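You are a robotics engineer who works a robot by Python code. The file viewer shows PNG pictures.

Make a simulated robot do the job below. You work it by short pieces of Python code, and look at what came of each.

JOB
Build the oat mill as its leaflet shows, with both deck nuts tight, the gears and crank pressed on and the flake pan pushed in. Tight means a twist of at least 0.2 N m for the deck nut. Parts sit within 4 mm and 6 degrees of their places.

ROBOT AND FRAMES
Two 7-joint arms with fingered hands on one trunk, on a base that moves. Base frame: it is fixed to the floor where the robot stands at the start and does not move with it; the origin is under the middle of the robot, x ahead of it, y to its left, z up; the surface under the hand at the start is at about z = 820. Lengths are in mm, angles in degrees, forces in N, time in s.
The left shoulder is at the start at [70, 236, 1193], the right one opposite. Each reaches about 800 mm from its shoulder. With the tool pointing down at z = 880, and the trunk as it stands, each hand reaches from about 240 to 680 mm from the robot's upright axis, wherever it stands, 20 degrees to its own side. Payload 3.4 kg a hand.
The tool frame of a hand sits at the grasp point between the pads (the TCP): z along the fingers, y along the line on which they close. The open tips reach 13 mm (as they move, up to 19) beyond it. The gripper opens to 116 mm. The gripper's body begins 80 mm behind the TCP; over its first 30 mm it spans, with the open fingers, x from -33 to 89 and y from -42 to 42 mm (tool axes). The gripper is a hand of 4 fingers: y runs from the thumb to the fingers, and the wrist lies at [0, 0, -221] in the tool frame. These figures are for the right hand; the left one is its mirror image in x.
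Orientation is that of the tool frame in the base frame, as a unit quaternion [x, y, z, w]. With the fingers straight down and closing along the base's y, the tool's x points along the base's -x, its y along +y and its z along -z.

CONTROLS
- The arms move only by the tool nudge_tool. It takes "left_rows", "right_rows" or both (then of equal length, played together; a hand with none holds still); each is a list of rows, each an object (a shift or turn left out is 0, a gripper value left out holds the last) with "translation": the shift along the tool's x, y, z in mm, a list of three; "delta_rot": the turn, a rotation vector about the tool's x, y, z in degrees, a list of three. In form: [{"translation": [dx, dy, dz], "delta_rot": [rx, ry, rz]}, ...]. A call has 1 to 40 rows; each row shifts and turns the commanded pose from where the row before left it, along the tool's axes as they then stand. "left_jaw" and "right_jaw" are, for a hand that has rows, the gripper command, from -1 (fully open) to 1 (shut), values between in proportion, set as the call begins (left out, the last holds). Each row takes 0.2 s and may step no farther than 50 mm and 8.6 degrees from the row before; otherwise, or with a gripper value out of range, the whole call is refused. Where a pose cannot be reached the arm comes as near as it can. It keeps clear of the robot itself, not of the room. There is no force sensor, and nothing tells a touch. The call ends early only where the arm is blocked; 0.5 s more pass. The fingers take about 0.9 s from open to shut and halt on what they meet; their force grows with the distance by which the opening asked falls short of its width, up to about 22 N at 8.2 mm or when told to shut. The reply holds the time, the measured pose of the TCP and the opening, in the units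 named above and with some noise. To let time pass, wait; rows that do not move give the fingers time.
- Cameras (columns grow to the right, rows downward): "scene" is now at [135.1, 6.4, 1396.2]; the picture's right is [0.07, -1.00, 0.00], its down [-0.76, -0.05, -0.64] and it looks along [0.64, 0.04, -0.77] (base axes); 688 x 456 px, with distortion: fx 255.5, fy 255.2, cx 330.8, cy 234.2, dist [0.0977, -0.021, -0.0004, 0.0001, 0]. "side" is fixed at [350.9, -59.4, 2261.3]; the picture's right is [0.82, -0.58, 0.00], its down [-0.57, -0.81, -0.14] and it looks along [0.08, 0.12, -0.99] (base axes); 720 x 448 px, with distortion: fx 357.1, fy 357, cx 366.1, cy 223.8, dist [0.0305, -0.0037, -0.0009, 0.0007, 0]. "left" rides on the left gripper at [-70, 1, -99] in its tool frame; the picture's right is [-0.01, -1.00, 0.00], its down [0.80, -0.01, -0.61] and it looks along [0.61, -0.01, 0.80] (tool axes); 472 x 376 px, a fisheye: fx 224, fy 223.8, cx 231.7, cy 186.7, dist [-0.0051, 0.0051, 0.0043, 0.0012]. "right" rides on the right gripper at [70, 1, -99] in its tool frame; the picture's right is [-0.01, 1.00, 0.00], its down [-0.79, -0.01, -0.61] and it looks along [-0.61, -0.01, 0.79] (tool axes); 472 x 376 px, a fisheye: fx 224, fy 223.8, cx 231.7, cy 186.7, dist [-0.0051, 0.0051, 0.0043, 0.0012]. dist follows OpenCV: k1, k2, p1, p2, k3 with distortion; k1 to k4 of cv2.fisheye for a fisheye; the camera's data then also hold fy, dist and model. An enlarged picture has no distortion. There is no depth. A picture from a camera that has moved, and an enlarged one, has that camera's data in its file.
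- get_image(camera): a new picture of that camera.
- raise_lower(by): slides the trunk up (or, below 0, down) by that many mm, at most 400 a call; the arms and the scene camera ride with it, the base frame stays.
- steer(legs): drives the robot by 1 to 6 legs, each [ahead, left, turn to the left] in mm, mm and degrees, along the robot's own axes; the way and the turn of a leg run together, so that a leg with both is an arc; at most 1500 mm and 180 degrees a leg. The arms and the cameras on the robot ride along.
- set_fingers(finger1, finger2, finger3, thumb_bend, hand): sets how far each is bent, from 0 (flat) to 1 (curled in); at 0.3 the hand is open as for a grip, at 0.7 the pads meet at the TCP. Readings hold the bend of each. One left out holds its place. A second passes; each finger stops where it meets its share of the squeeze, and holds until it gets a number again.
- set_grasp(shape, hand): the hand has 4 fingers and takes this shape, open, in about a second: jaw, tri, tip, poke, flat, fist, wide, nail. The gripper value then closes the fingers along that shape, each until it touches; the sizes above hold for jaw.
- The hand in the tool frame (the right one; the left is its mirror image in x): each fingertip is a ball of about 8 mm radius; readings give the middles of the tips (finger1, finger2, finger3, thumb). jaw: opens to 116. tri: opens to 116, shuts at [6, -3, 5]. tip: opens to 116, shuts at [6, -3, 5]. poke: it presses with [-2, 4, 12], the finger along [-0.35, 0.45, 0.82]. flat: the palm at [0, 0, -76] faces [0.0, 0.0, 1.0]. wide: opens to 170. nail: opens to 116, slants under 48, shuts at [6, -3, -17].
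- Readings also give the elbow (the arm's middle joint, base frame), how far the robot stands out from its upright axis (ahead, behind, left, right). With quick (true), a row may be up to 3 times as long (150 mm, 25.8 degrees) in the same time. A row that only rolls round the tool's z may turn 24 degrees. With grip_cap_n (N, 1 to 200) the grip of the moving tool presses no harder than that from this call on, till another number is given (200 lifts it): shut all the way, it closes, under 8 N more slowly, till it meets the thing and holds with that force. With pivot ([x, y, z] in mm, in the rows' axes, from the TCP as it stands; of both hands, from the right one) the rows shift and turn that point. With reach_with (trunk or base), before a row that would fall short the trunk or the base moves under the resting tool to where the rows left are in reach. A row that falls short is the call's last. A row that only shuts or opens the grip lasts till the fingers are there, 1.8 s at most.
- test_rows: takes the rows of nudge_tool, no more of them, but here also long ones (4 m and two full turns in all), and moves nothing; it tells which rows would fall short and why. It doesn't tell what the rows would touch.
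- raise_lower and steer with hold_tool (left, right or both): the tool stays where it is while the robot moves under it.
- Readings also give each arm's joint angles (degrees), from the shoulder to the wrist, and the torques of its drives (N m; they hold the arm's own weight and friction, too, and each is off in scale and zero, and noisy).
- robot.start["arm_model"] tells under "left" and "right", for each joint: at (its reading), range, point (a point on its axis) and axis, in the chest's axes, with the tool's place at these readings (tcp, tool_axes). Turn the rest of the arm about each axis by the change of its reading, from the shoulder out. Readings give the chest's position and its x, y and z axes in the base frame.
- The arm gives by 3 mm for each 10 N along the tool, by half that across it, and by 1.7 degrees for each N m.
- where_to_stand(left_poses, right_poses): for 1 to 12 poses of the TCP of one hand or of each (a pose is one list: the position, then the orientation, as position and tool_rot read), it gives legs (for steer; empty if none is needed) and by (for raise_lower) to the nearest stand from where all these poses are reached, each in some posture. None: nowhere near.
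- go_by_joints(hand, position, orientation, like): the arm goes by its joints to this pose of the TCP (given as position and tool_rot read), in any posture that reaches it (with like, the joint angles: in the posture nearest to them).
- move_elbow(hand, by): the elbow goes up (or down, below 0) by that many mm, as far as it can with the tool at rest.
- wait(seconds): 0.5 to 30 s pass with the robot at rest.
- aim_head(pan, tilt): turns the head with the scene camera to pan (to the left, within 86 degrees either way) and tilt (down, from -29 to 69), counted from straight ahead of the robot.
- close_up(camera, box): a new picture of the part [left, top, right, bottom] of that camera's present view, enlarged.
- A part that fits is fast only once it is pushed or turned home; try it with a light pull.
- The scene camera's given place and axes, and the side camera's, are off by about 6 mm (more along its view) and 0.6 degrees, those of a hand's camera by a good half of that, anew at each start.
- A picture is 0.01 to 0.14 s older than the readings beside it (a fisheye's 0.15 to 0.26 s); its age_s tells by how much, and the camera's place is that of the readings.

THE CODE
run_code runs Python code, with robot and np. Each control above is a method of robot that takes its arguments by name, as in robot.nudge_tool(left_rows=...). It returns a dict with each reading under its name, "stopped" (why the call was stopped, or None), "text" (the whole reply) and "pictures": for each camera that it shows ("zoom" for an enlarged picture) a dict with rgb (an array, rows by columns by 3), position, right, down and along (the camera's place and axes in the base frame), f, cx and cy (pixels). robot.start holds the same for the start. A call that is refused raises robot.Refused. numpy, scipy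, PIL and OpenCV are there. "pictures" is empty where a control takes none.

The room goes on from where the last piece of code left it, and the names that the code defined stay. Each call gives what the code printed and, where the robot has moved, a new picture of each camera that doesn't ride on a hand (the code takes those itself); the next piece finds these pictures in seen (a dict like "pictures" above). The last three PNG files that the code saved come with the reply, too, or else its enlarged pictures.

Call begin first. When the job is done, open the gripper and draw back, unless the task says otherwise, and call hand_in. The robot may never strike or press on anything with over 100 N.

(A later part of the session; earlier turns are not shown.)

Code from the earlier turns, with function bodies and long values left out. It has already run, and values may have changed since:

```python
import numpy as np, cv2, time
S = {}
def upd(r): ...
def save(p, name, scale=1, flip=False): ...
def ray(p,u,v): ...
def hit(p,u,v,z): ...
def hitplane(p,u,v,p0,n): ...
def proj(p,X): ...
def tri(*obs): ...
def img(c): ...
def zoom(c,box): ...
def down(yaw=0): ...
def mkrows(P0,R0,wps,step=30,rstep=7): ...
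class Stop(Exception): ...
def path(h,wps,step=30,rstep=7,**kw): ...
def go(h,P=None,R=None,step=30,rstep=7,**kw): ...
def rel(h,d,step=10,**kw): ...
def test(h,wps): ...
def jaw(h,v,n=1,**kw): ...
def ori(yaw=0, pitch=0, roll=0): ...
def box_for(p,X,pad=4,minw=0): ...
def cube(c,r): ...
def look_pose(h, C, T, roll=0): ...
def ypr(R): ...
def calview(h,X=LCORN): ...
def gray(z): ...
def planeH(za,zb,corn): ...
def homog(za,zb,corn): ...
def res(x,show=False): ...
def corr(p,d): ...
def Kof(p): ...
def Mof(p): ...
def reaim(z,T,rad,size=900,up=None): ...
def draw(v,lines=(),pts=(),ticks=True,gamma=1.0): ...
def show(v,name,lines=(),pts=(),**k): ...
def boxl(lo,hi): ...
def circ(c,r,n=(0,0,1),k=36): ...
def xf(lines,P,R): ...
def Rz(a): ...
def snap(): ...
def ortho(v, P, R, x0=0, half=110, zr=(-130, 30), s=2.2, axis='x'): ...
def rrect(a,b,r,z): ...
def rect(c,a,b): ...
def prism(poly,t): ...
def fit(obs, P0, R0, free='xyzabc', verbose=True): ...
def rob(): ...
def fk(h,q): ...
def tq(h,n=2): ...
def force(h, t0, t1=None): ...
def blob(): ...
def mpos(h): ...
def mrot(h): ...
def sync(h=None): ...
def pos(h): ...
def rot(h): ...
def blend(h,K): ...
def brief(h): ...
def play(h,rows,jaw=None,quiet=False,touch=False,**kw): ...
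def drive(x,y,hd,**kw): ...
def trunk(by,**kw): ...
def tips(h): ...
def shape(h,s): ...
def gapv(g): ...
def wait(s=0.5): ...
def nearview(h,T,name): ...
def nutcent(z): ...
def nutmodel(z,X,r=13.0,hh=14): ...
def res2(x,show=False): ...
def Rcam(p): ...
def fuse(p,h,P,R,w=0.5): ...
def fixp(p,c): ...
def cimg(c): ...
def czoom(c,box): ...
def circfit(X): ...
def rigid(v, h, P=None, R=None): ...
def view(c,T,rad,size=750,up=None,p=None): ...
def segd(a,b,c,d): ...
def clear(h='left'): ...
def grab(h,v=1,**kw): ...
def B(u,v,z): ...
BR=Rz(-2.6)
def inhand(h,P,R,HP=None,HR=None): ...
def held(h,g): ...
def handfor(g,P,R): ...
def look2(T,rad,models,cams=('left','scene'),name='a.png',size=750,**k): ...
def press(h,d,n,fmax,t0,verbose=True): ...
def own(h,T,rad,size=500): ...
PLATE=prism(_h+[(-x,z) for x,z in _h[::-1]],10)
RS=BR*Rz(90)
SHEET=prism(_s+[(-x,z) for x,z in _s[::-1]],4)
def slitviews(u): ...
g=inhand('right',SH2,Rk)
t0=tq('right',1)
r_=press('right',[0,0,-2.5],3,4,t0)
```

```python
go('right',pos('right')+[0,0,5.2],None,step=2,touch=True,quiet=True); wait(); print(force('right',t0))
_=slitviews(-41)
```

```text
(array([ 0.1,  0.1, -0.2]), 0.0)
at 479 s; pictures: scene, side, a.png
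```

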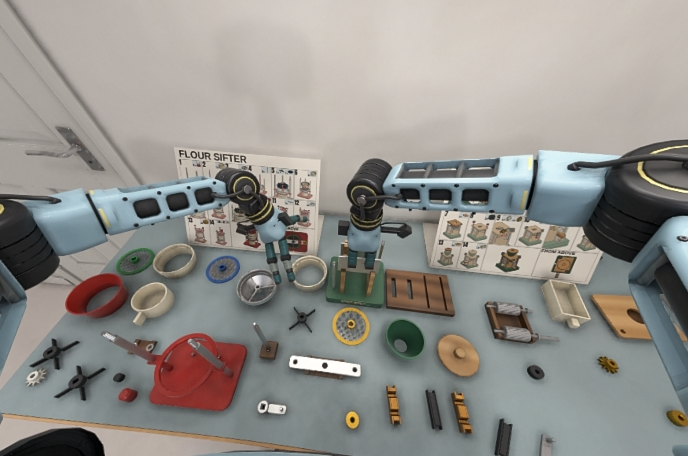

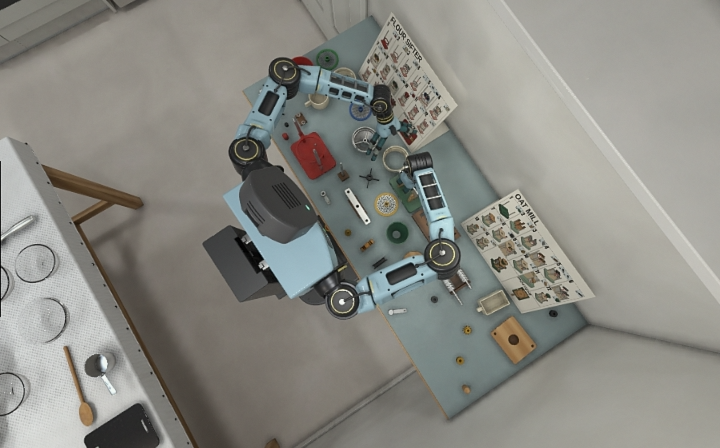

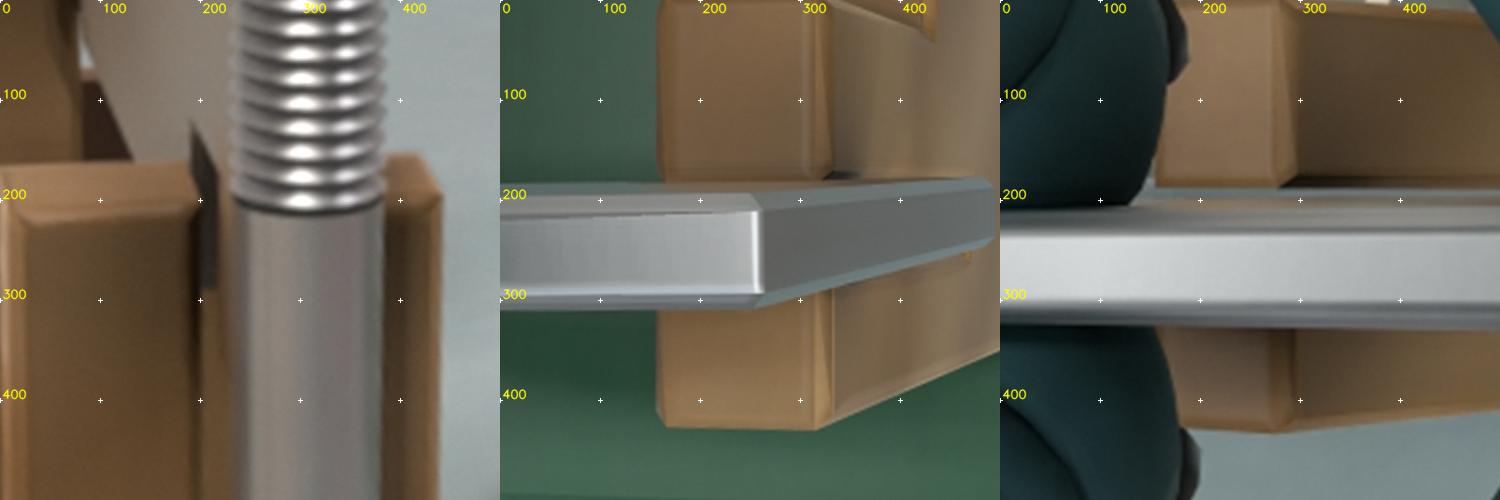

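```python
go('right',pos('right')+[0.1,0,-0.7],Rz(-0.45)*rot('right'),step=3,touch=True,quiet=True); wait()
_=slitviews(-41)
r_=press('right',[0,0,-2.5],4,4,t0)
V=look2(B(-41,0,120),75,[xf(SHEET,*held('right',g))],name='b.png')
```

```text
[ 672.4  112.3 1000.1] [-0.3  0.8 -0. ] [-0.4 -0.4  0.9] -0.04 0.0
[672.4 112.3 997.6] [ 0.1 -0.9  0.5] [ 0.5  0.3 -0.8] 0.06 0.0
[672.4 112.3 995.1] [-0.1 -1.3 -0. ] [-0.1 -0.3 -0.3] -0.02 0.0
[672.4 112.3 992.6] [-1.4 -0.4 -0.7] [ 0.5 -0.1 -0.8] 0.05 0.0
at 483 s; pictures: scene, side, a.png, b.png
```

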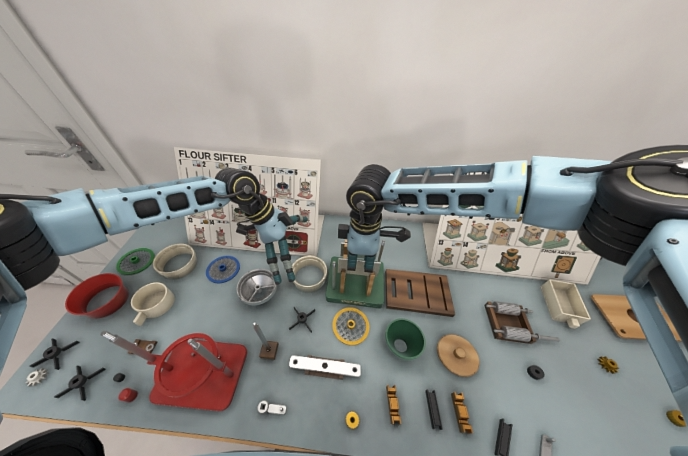

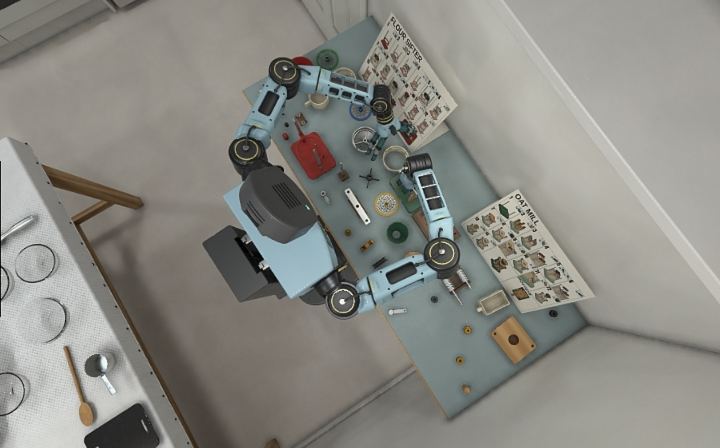

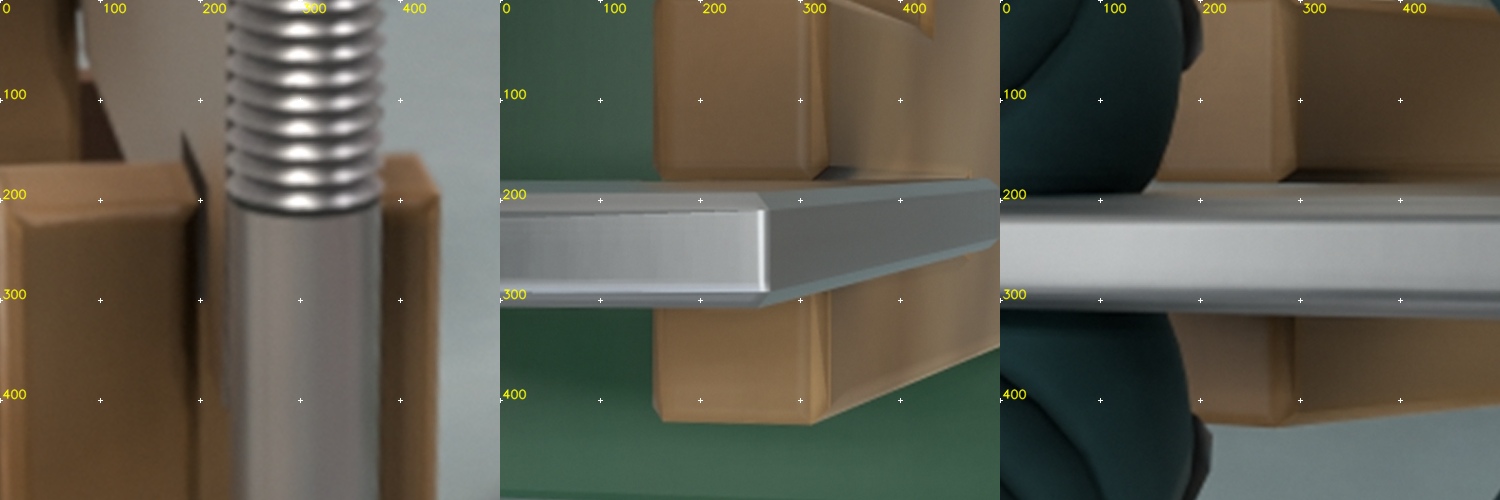

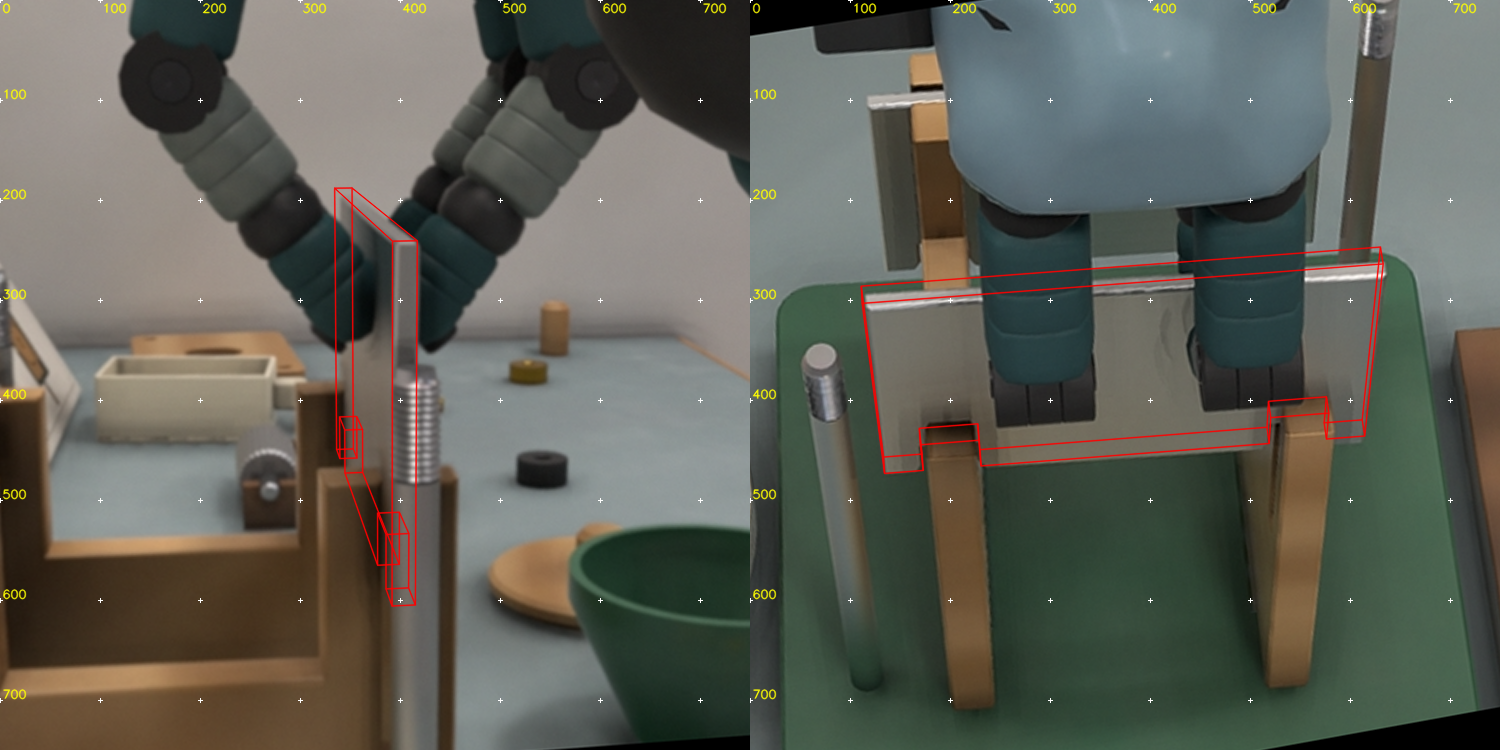

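```python
r_=press('right',[0.05,-0.15,-6],5,5,t0)
if not r_: r_=press('right',[0,0,-3],8,5,t0)
V=look2(B(-41,0,85),75,[xf(SHEET,B(-40.5,0,56.8+52),RS)],name='b.png')
```

```text
[672.4 112.1 986.6] [-0.8  0.5 -0.1] [ 0.5 -0.  -0.9] 0.06 0.0
[672.5 112.  980.6] [-0.8 -1.1  0.3] [ 0.4  0.2 -1.6] 0.01 0.0
[672.5 111.8 974.6] [ 0.2 -0.8  0.3] [ 0.7  0.2 -1.7] 0.05 0.0
[672.6 111.7 968.6] [-1.1 -1.1 -0.4] [ 0.1  0.  -1.6] 0.02 0.0
[672.6 111.5 962.6] [-0.3 -0.2  0.6] [ 0.6  0.2 -1.4] 0.03 0.0
[672.6 111.5 959.6] [-1.1 -1.5 -0.4] [ 0.8  0.1 -2. ] -0.03 0.0
[672.6 111.5 956.6] [-0.4 -0.3  0.9] [-0.5  0.3 -2.1] 0.04 0.0
[672.6 111.5 953.6] [-0.8 -0.5 -0.8] [ 0.   0.2 -1.3] 0.07 0.0
[672.6 111.5 950.6] [ 0.3 -0.2 -0.6] [ 0.3  0.4 -1.3] 0.06 0.0
[672.6 111.5 947.6] [ 0.9 -0.6  1.3] [ 0.4 -0.3 -4.6] -0.03 0.0
[672.6 111.5 944.6] [ 0.8 -0.5  3.9] [  0.6   0.3 -11.5] 0.01 0.0
at 490 s; pictures: scene, side, b.png
```

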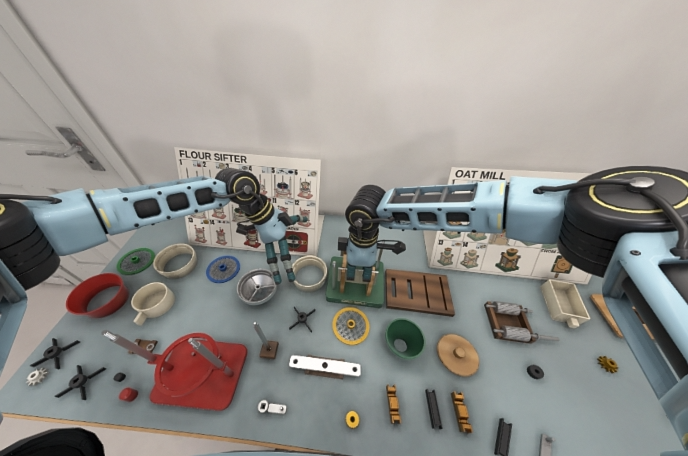

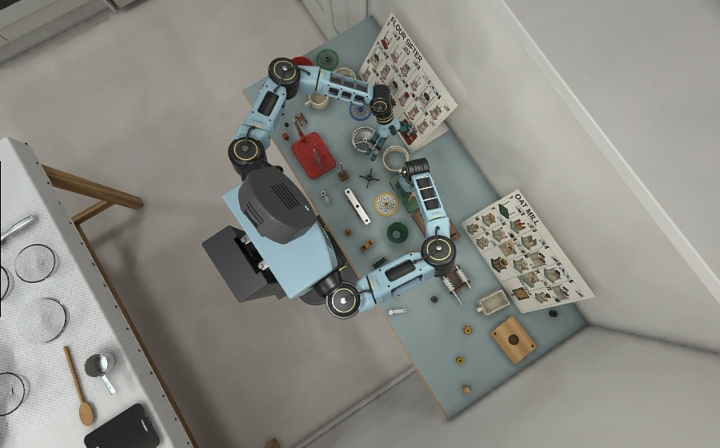

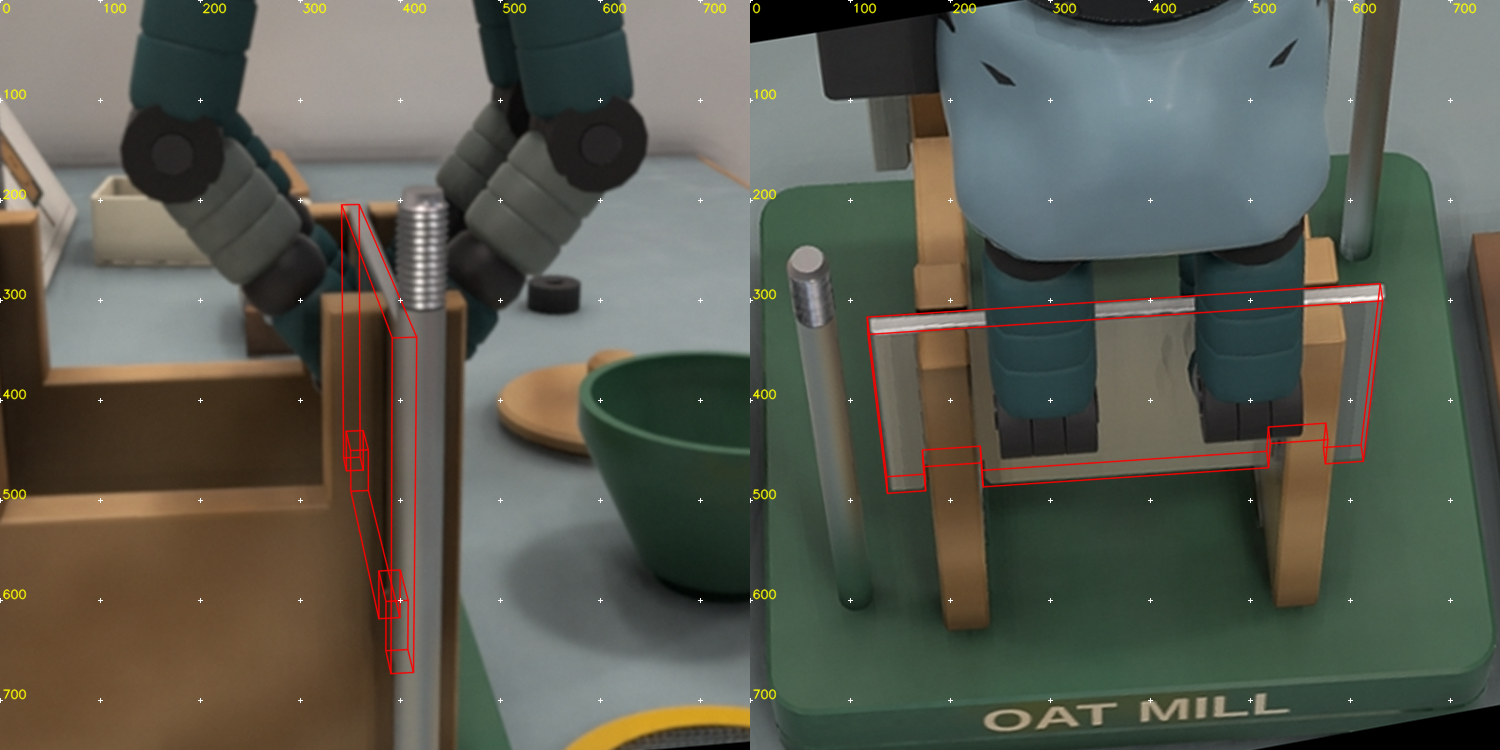

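```python
rel('right',[0,0,3.5],touch=True,quiet=True)
jaw('right',gapv(20),touch=True,quiet=True)
go('right',pos('right')+[0,0,35],step=10,quiet=True)
go('right',pos('right')+[0,0,60],step=25,quiet=True)
w=[([560,0,1030],ori(120)),([450,-40,960],ori(100))]
test('right',w); path('right',w,jaw=-0.6); wait()
a=view('right',[430,30,832],45); b=view('scene',[430,30,832],45); c=view('side',[430,30,832],45); show([a,b],'a.png')
V=look2(B(0,0,70),90,[],name='b.png')
```

```text
8 rows: right hand would fall short: row 8 (row 8: joint 4 at its end (1 is at the shoulder); short by 33.0 mm and 5.0 degrees; the last pose is in reach with the trunk moved by 50.0 mm; with reach_with the robot looks for a place from which the rows are in reach)
right fingertips at the last pose, as now bent (base frame): [[436.0, -62.0, 954.0], [429.0, -25.0, 954.0], [465.0, -19.0, 955.0], [471.0, -55.0, 954.0]]
LARGE OFFSET right p=[450. -40. 960.] meas-p=[27.3  9.7 13.3] ypr=[100.   0.   0.] dR=[ 0.2 -0.1  5.1] gap=93.1 j=[101, 61, -125, 144, -109, 71, 70] elbow=[424, -310, 1307]
right p=[477.3 -30.3 973.3] meas-p=[0. 0. 0.] ypr=[105.1  -0.2  -0.1] dR=[0. 0. 0.] gap=93.1 j=[101, 61, -125, 144, -109, 71, 70] elbow=[424, -310, 1307]
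at 498 s; pictures: scene, side, a.png, b.png
```

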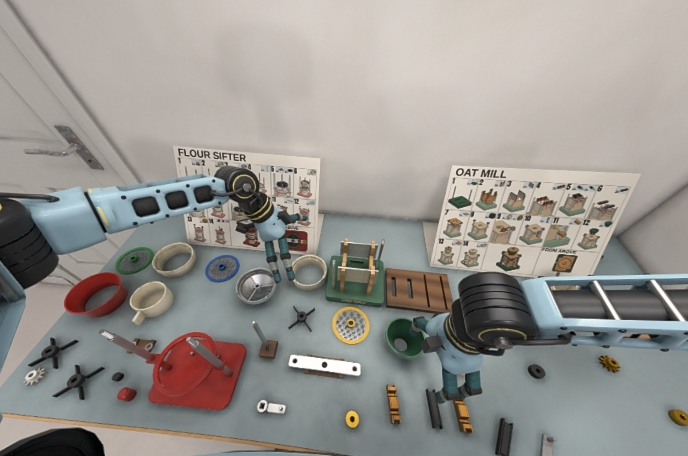

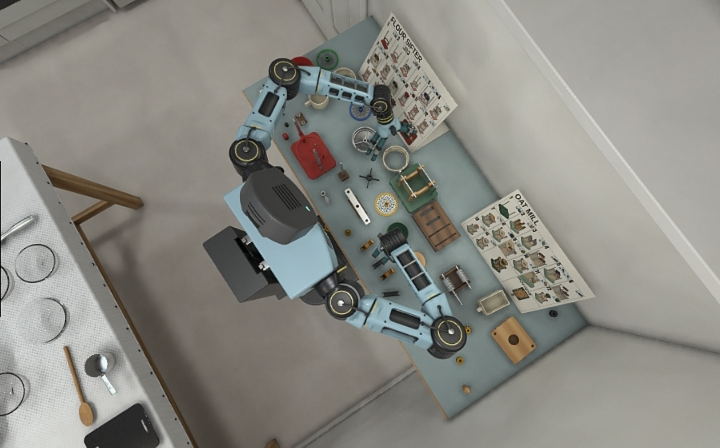

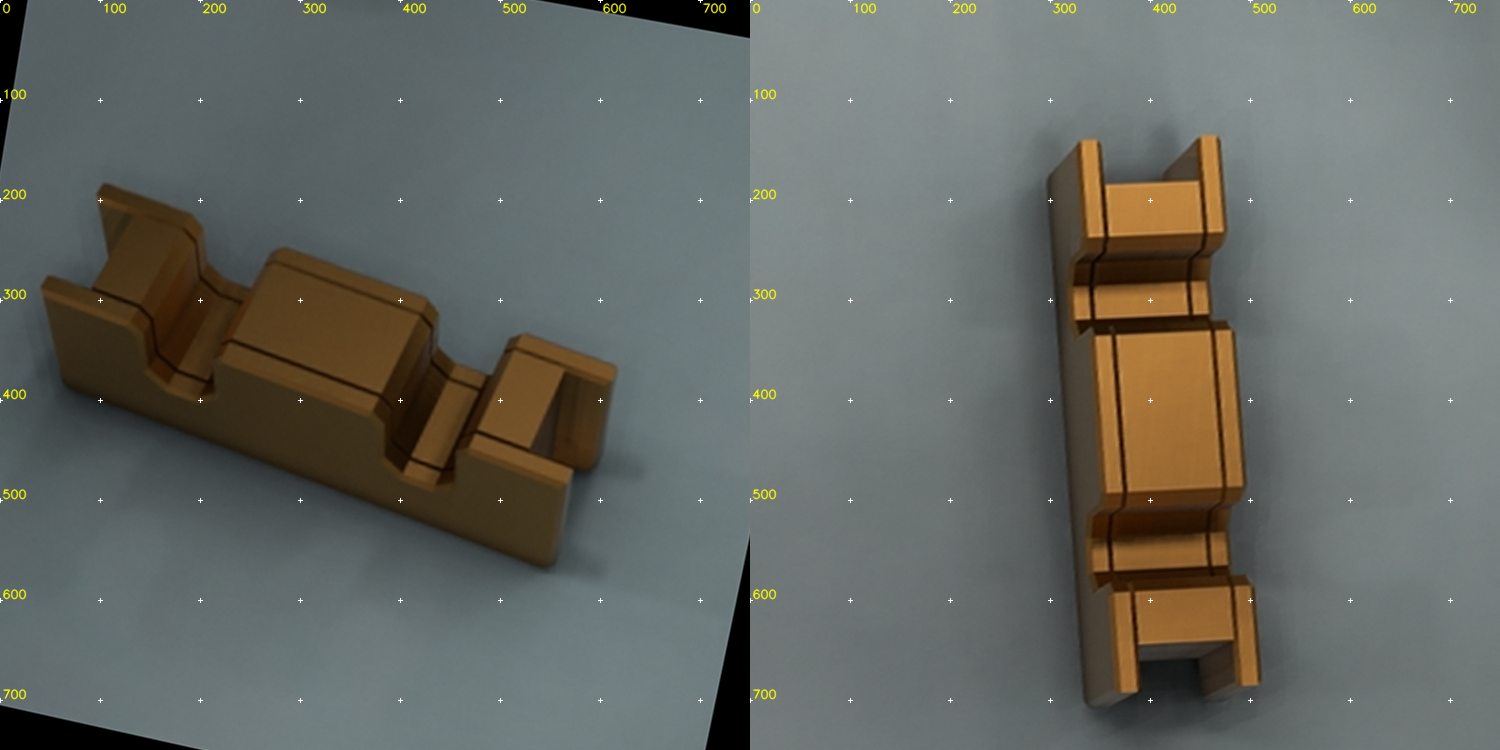

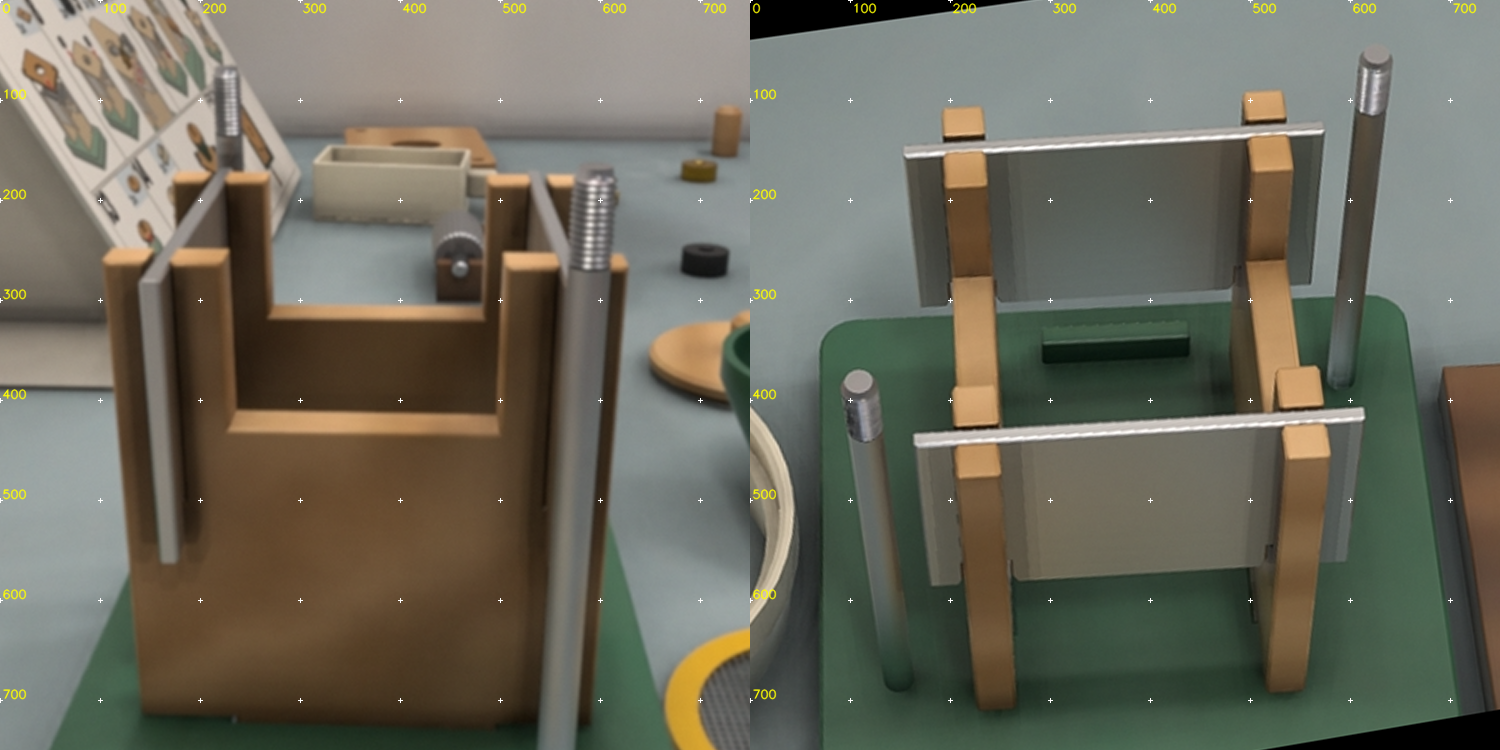

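```python
F={'fl':((615,370),(340,140)),'fr':((571,472),(460,136)),'nl':((102,188),(376,692)),'nr':((46,282),(498,685)),'coreF':((546,410),(401,183)),'coreN':((107,262),(436,643)),'notchF':((445,428),(391,300)),'notchN':((205,345),(410,552))}
for k,(p,q) in F.items(): print(k,*tri((a,*p),(b,*q)))
print(hit(a,549,569,820),hit(a,64,386,820))
def safe(h,wps,**kw):
    rows=mkrows(pos(h),rot(h),wps,step=45,rstep=8.5)
    if len(rows)>40: rows=mkrows(pos(h),rot(h),wps,step=120,rstep=25)
    t=robot.test_rows(**{h+'_rows':rows})['text']
    if 'every row is in reach' not in t: print(t.split('\n')[0]); raise Stop('reach')
    return path(h,wps,**kw)
trunk(80)
safe('right',[([460,-60,1000],ori(100))]); wait()
a=view('right',[432,-85,830],70,1000); b=view('scene',[432,-85,830],70,1000); show(a,'a.png'); show(b,'b.png')
```

```text
fl [456.8  36.7 843.8] [0.6, 0.6]
fr [457.8  22.2 843.8] [0.7, 0.7]
nl [391.2  32.2 842.6] [0.5, 0.5]
nr [392.3  17.6 842.4] [0.5, 0.5]
coreF [451.9  29.  842.5] [0.5, 0.5]
coreN [396.9  24.4 840.9] [0.1, 0.1]
notchF [439.9  28.  830.3] [0.5, 0.5]
notchN [409.   25.3 829.8] [0.0, 0.0]
[457.7  22.  820. ] [392.7  16.9 820. ]
chest [202.8, 151.5, 1371.5] None
right p=[ 460.2  -60.6 1001.8] meas-p=[ 0.2 -0.4  1.1] ypr=[100.    0.1  -0.2] dR=[-0.  -0.2 -0. ] gap=93.1 j=[88, 68, -126, 143, -123, 69, 71] elbow=[392, -332, 1347]
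at 501 s; pictures: scene, side, a.png, b.png
```

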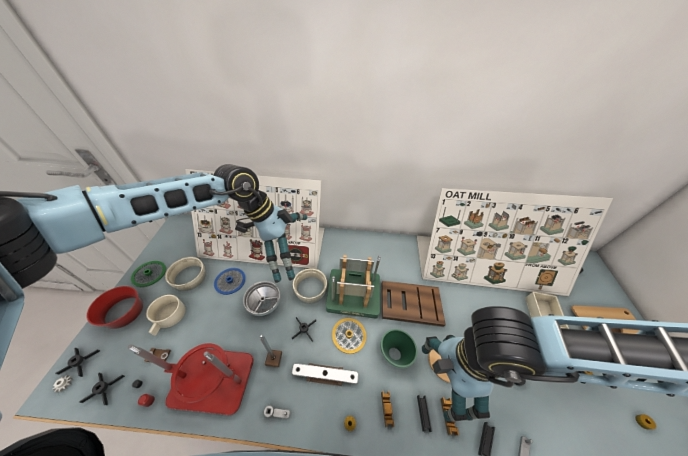

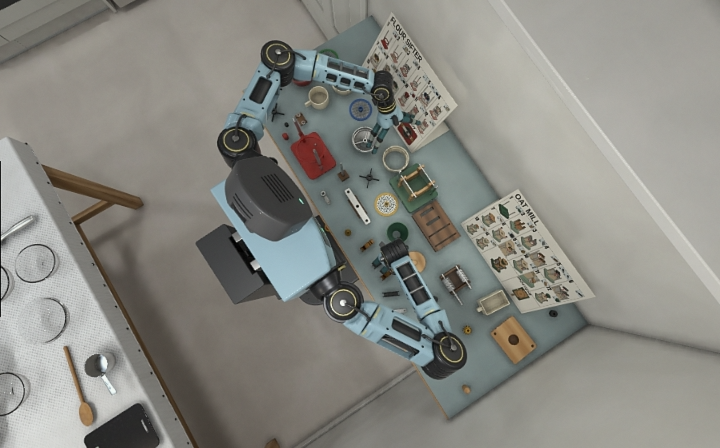

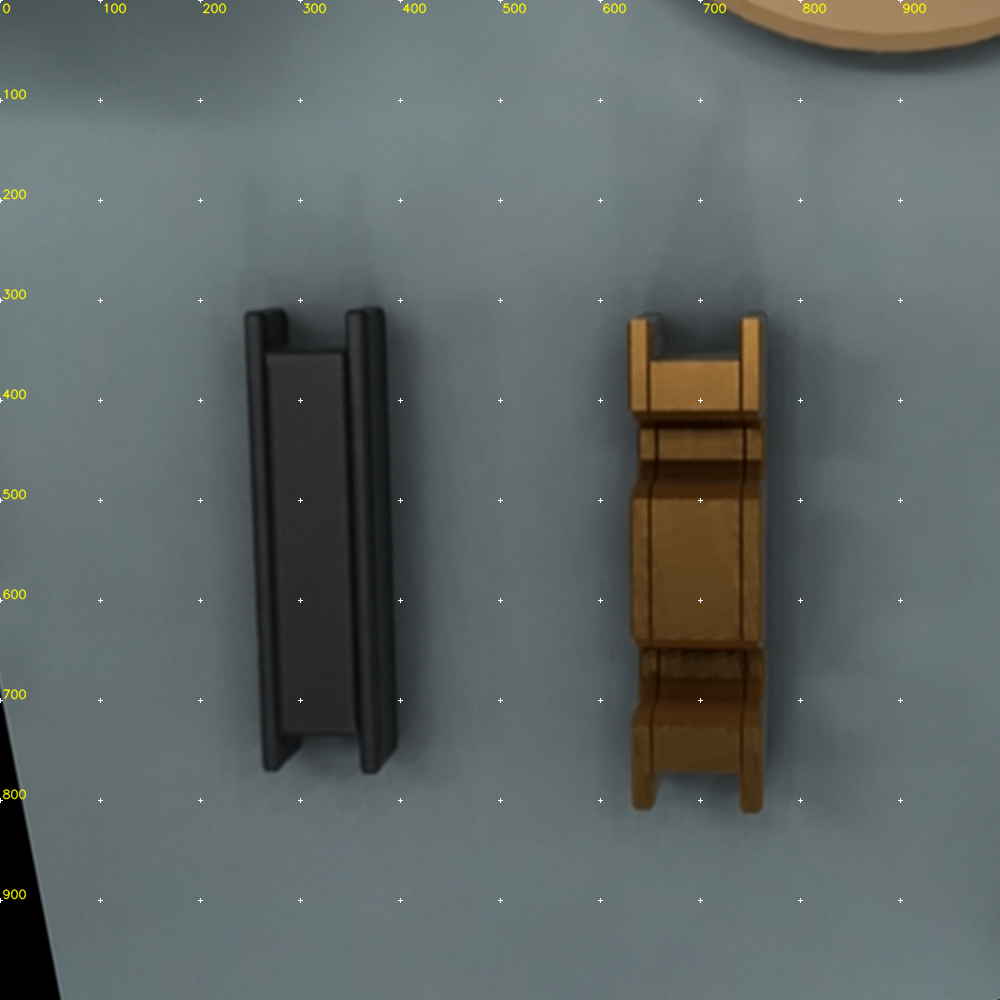

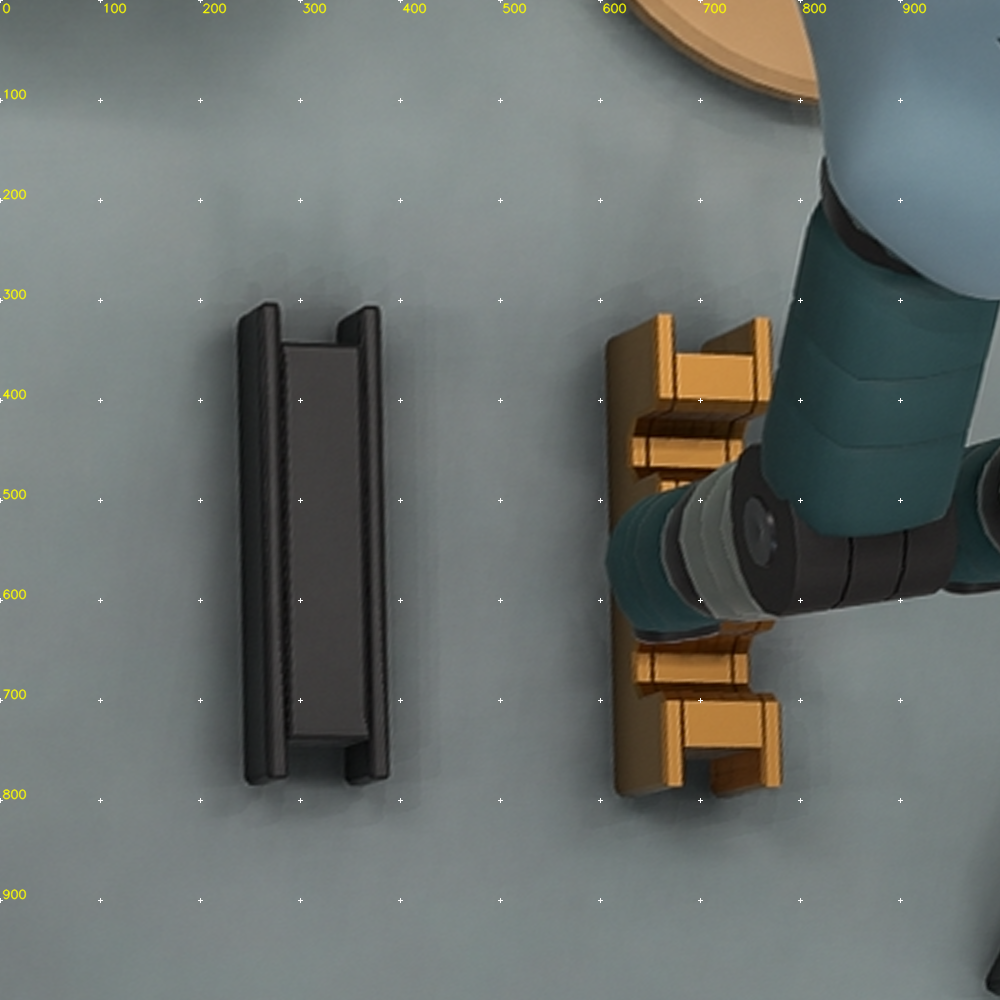

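```python
def pose2(v,px,z):
    X=np.array([hit(v,*p,z) for p in px]); c=X.mean(0); d=(X[0]+X[1]-X[2]-X[3])/2
    print(c,'yaw',round(np.degrees(np.arctan2(d[1],d[0])),1),'len',round(np.linalg.norm(d),1),'w',round(np.linalg.norm(X[0]-X[1]),1)); return c,np.degrees(np.arctan2(d[1],d[0]))
K2,yK2=pose2(a,[(638,319),(752,318),(643,808),(751,811)],842); pose2(b,[(664,315),(762,318),(674,785),(774,786)],842)
print(tri((a,254,314),(b,270,304)),tri((a,370,771),(b,381,777)))
C1,yC1=pose2(a,[(254,314),(355,312),(272,769),(370,771)],834); pose2(b,[(270,304),(372,308),(279,775),(381,777)],834)
_k=[(33,0),(33,22),(21.5,22),(20.2,20.5),(20.2,12.5),(17.7,10),(13.3,10),(10.8,12.5),(10.8,20.5),(9.5,22)]
BLOCK=prism(_k+[(-x,z) for x,z in _k[::-1]],17.5)+[np.array([[s*33,-6,z],[s*27.5,-6,z],[s*27.5,6,z],[s*33,6,z]]) for s in(-1,1) for z in(0,22)]
K1=np.array([424.5,27.1,820]); yK1=4.0; K2[2]=820
safe('right',[([450,0,960],ori(150)),([424.5,27.1,880],ori(184))],jaw=gapv(36)); wait()
V=look2(K1+[0,0,11],50,[xf(BLOCK,K1,Rz(yK1))],cams=('right','scene'))
```

```text
[ 425.3 -113.2  842. ] yaw 1.1 len 65.9 w 14.8
[ 424.6 -113.1  842. ] yaw 1.1 len 65.8 w 14.6
(array([457.7, -50.7, 832.7]), [0.1, 0.1]) (array([392.6, -66.8, 832.8]), [0.2, 0.2])
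[425.5 -59.  834. ] yaw 1.3 len 65.1 w 14.4
[424.8 -58.5 834. ] yaw 1.4 len 65.2 w 14.7
right p=[422.7  26.9 878.9] meas-p=[-0.4 -0.1 -0.2] ypr=[-175.9   -0.3    0.1] dR=[-0.   0.1  0. ] gap=34.9 j=[68, 35, -130, 122, -139, 62, 14] elbow=[481, -223, 1264]
at 505 s; pictures: scene, side, a.png
```

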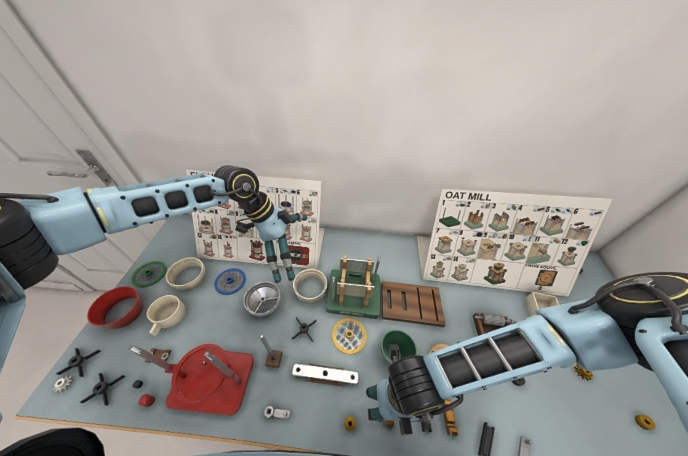

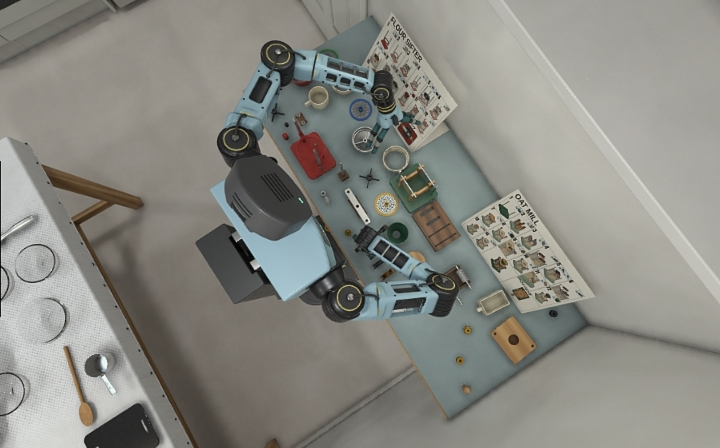

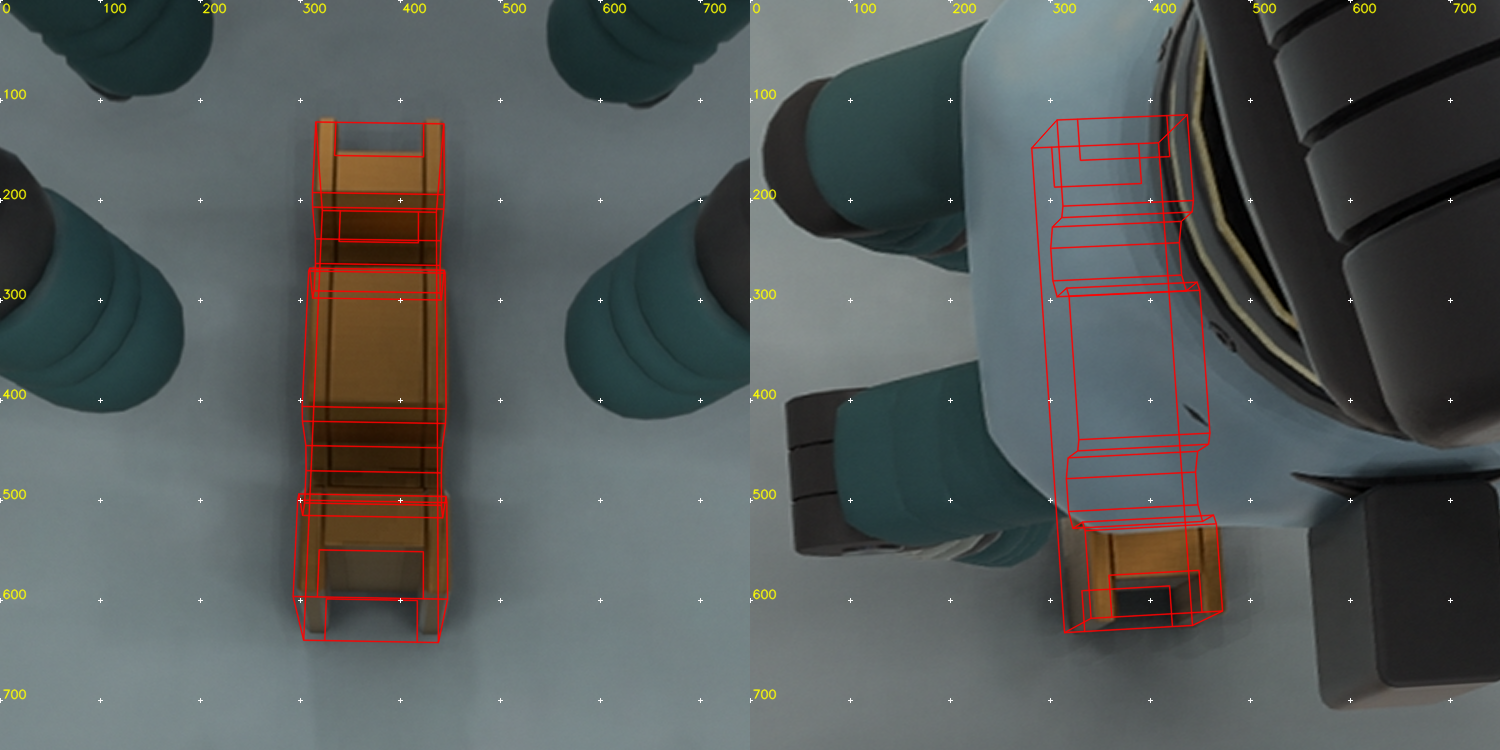

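```python
go('right',[424.3,27.2,845],ori(184),step=10,quiet=True); t0=tq('right',1)
go('right',[424.3,27.2,834.8],ori(184),step=4); print(force('right',t0))
grab('right',grip_cap_n=10); g=inhand('right',K1,Rz(yK1+180))
O=[own('right',[0,0,0],45,750)]
rel('right',[0,0,30],step=6); wait()
O.append(own('right',[0,0,0],45,750)); show(O,'a.png',[xf(BLOCK,*g)]); print(S['right_fingertips'])
```

```text
right p=[424.6  27.4 834.8] meas-p=[ 0.5  0.5 -0.1] ypr=[-175.9    0.     0. ] dR=[-0.1 -0.1  0.2] gap=34.9 j=[62, 32, -130, 113, -142, 57, 13] elbow=[480, -210, 1240]
(array([ 0.3,  0.4, -2.1]), -0.07)
gap 10.7 [[19.2, 16.0, 4.7], [-19.5, 15.1, 4.1], [-19.3, -13.5, 4.1], [17.9, -12.6, 4.6]] meas-p [ 0.7  0.2 -0.5]
right p=[424.8  27.5 864.7] meas-p=[ 0.4  0.  -0. ] ypr=[-175.9    0.1    0.1] dR=[-0.1 -0.1  0. ] gap=10.7 j=[66, 34, -130, 119, -141, 61, 13] elbow=[480, -216, 1257]
[[19.2, 16.0, 4.7], [-18.8, 13.7, 4.1], [-19.0, -12.8, 3.6], [17.9, -12.6, 4.6]]
at 512 s; pictures: scene, side, a.png
```

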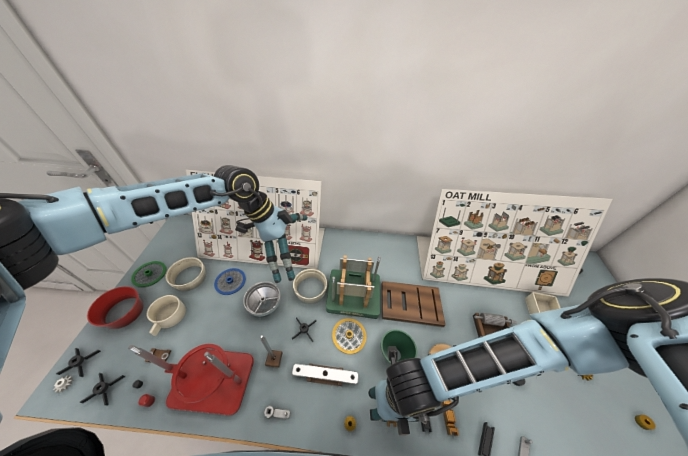

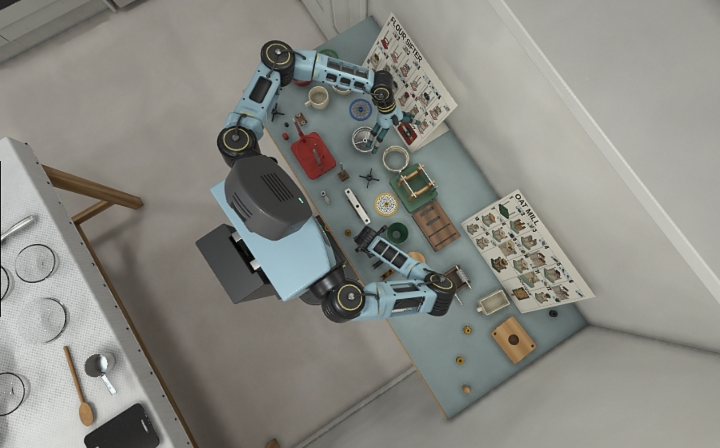

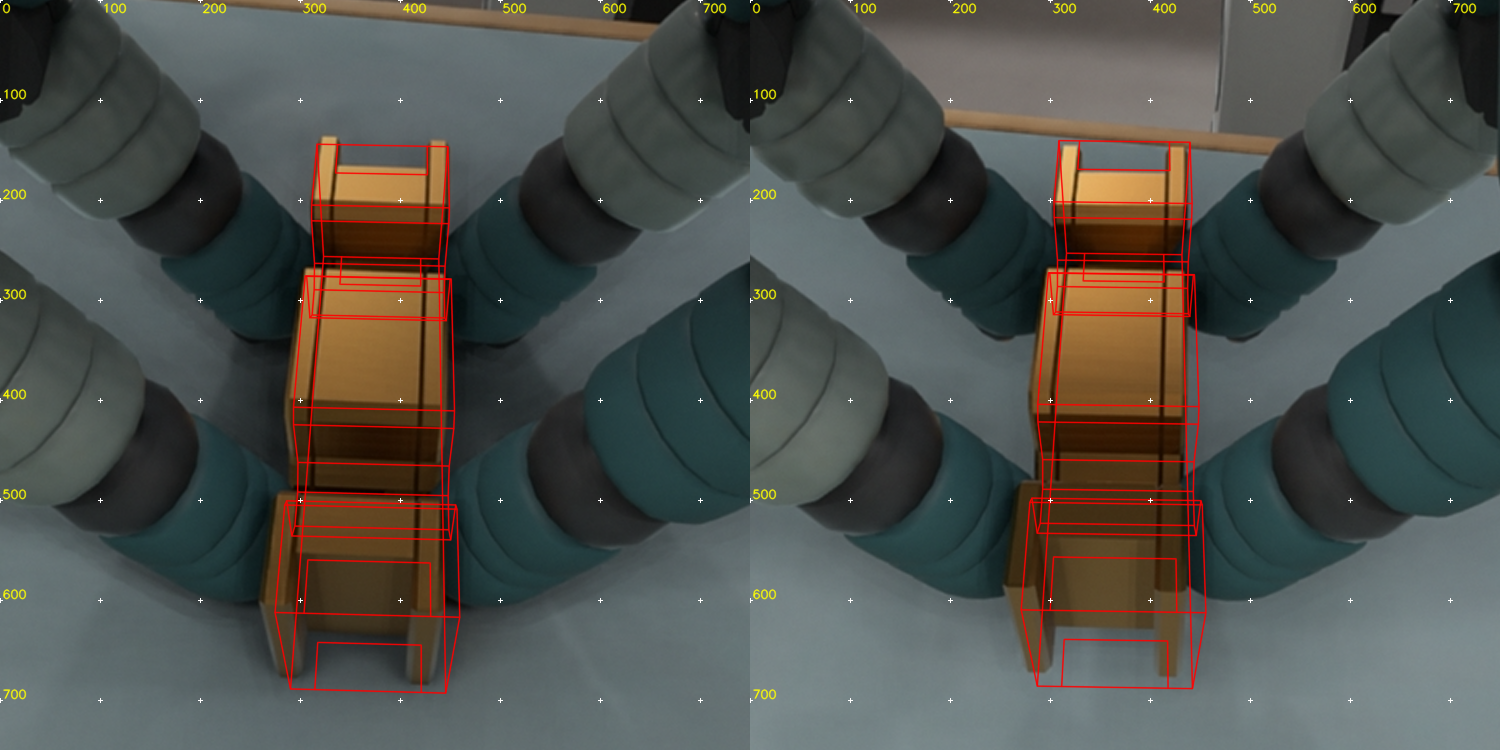

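```python
safe('right',[([450,20,960],ori(184)),([600,40,1110],ori(177.4))],step=25,quiet=True)
trunk(-80); print(brief('left'),clear())
RB=BR*Rz(180)
P,R=handfor(g,B(0.5,-36,119),RB)
safe('right',[([P[0],P[1],1030],R)],step=25,quiet=True); go('right',P,R,step=10); wait()
M=[xf(PLATE,B(0.6,36,0.5),BR)+xf(PLATE,B(0.4,-36,0.5),BR)]
T=B(0,-36,120)
V=[view(c,T,50) for c in('left','scene','right')]
show(V[:2],'a.png',[xf(BLOCK,*held('right',g))]+M); show(V[2],'b.png',[xf(BLOCK,*held('right',g))]+M)
```

```text
chest [201.7, 151.4, 1294.6] None
left p=[712.5 274.  971.3] meas-p=[0. 0. 0.] ypr=[89.1 25.3  0.3] dR=[0. 0. 0.] gap=168.8 j=[78, 43, -95, 86, -77, 60, 36] elbow=[483, 554, 1248] [113, 118, 147]
right p=[711.5  74.6 984.1] meas-p=[0.4 0.3 0.4] ypr=[177.4   0.1  -0. ] dR=[ 0.1 -0.  -0.1] gap=10.9 j=[89, 23, -104, 82, -89, 75, -28] elbow=[529, -162, 1285]
at 521 s; pictures: scene, side, a.png, b.png
```

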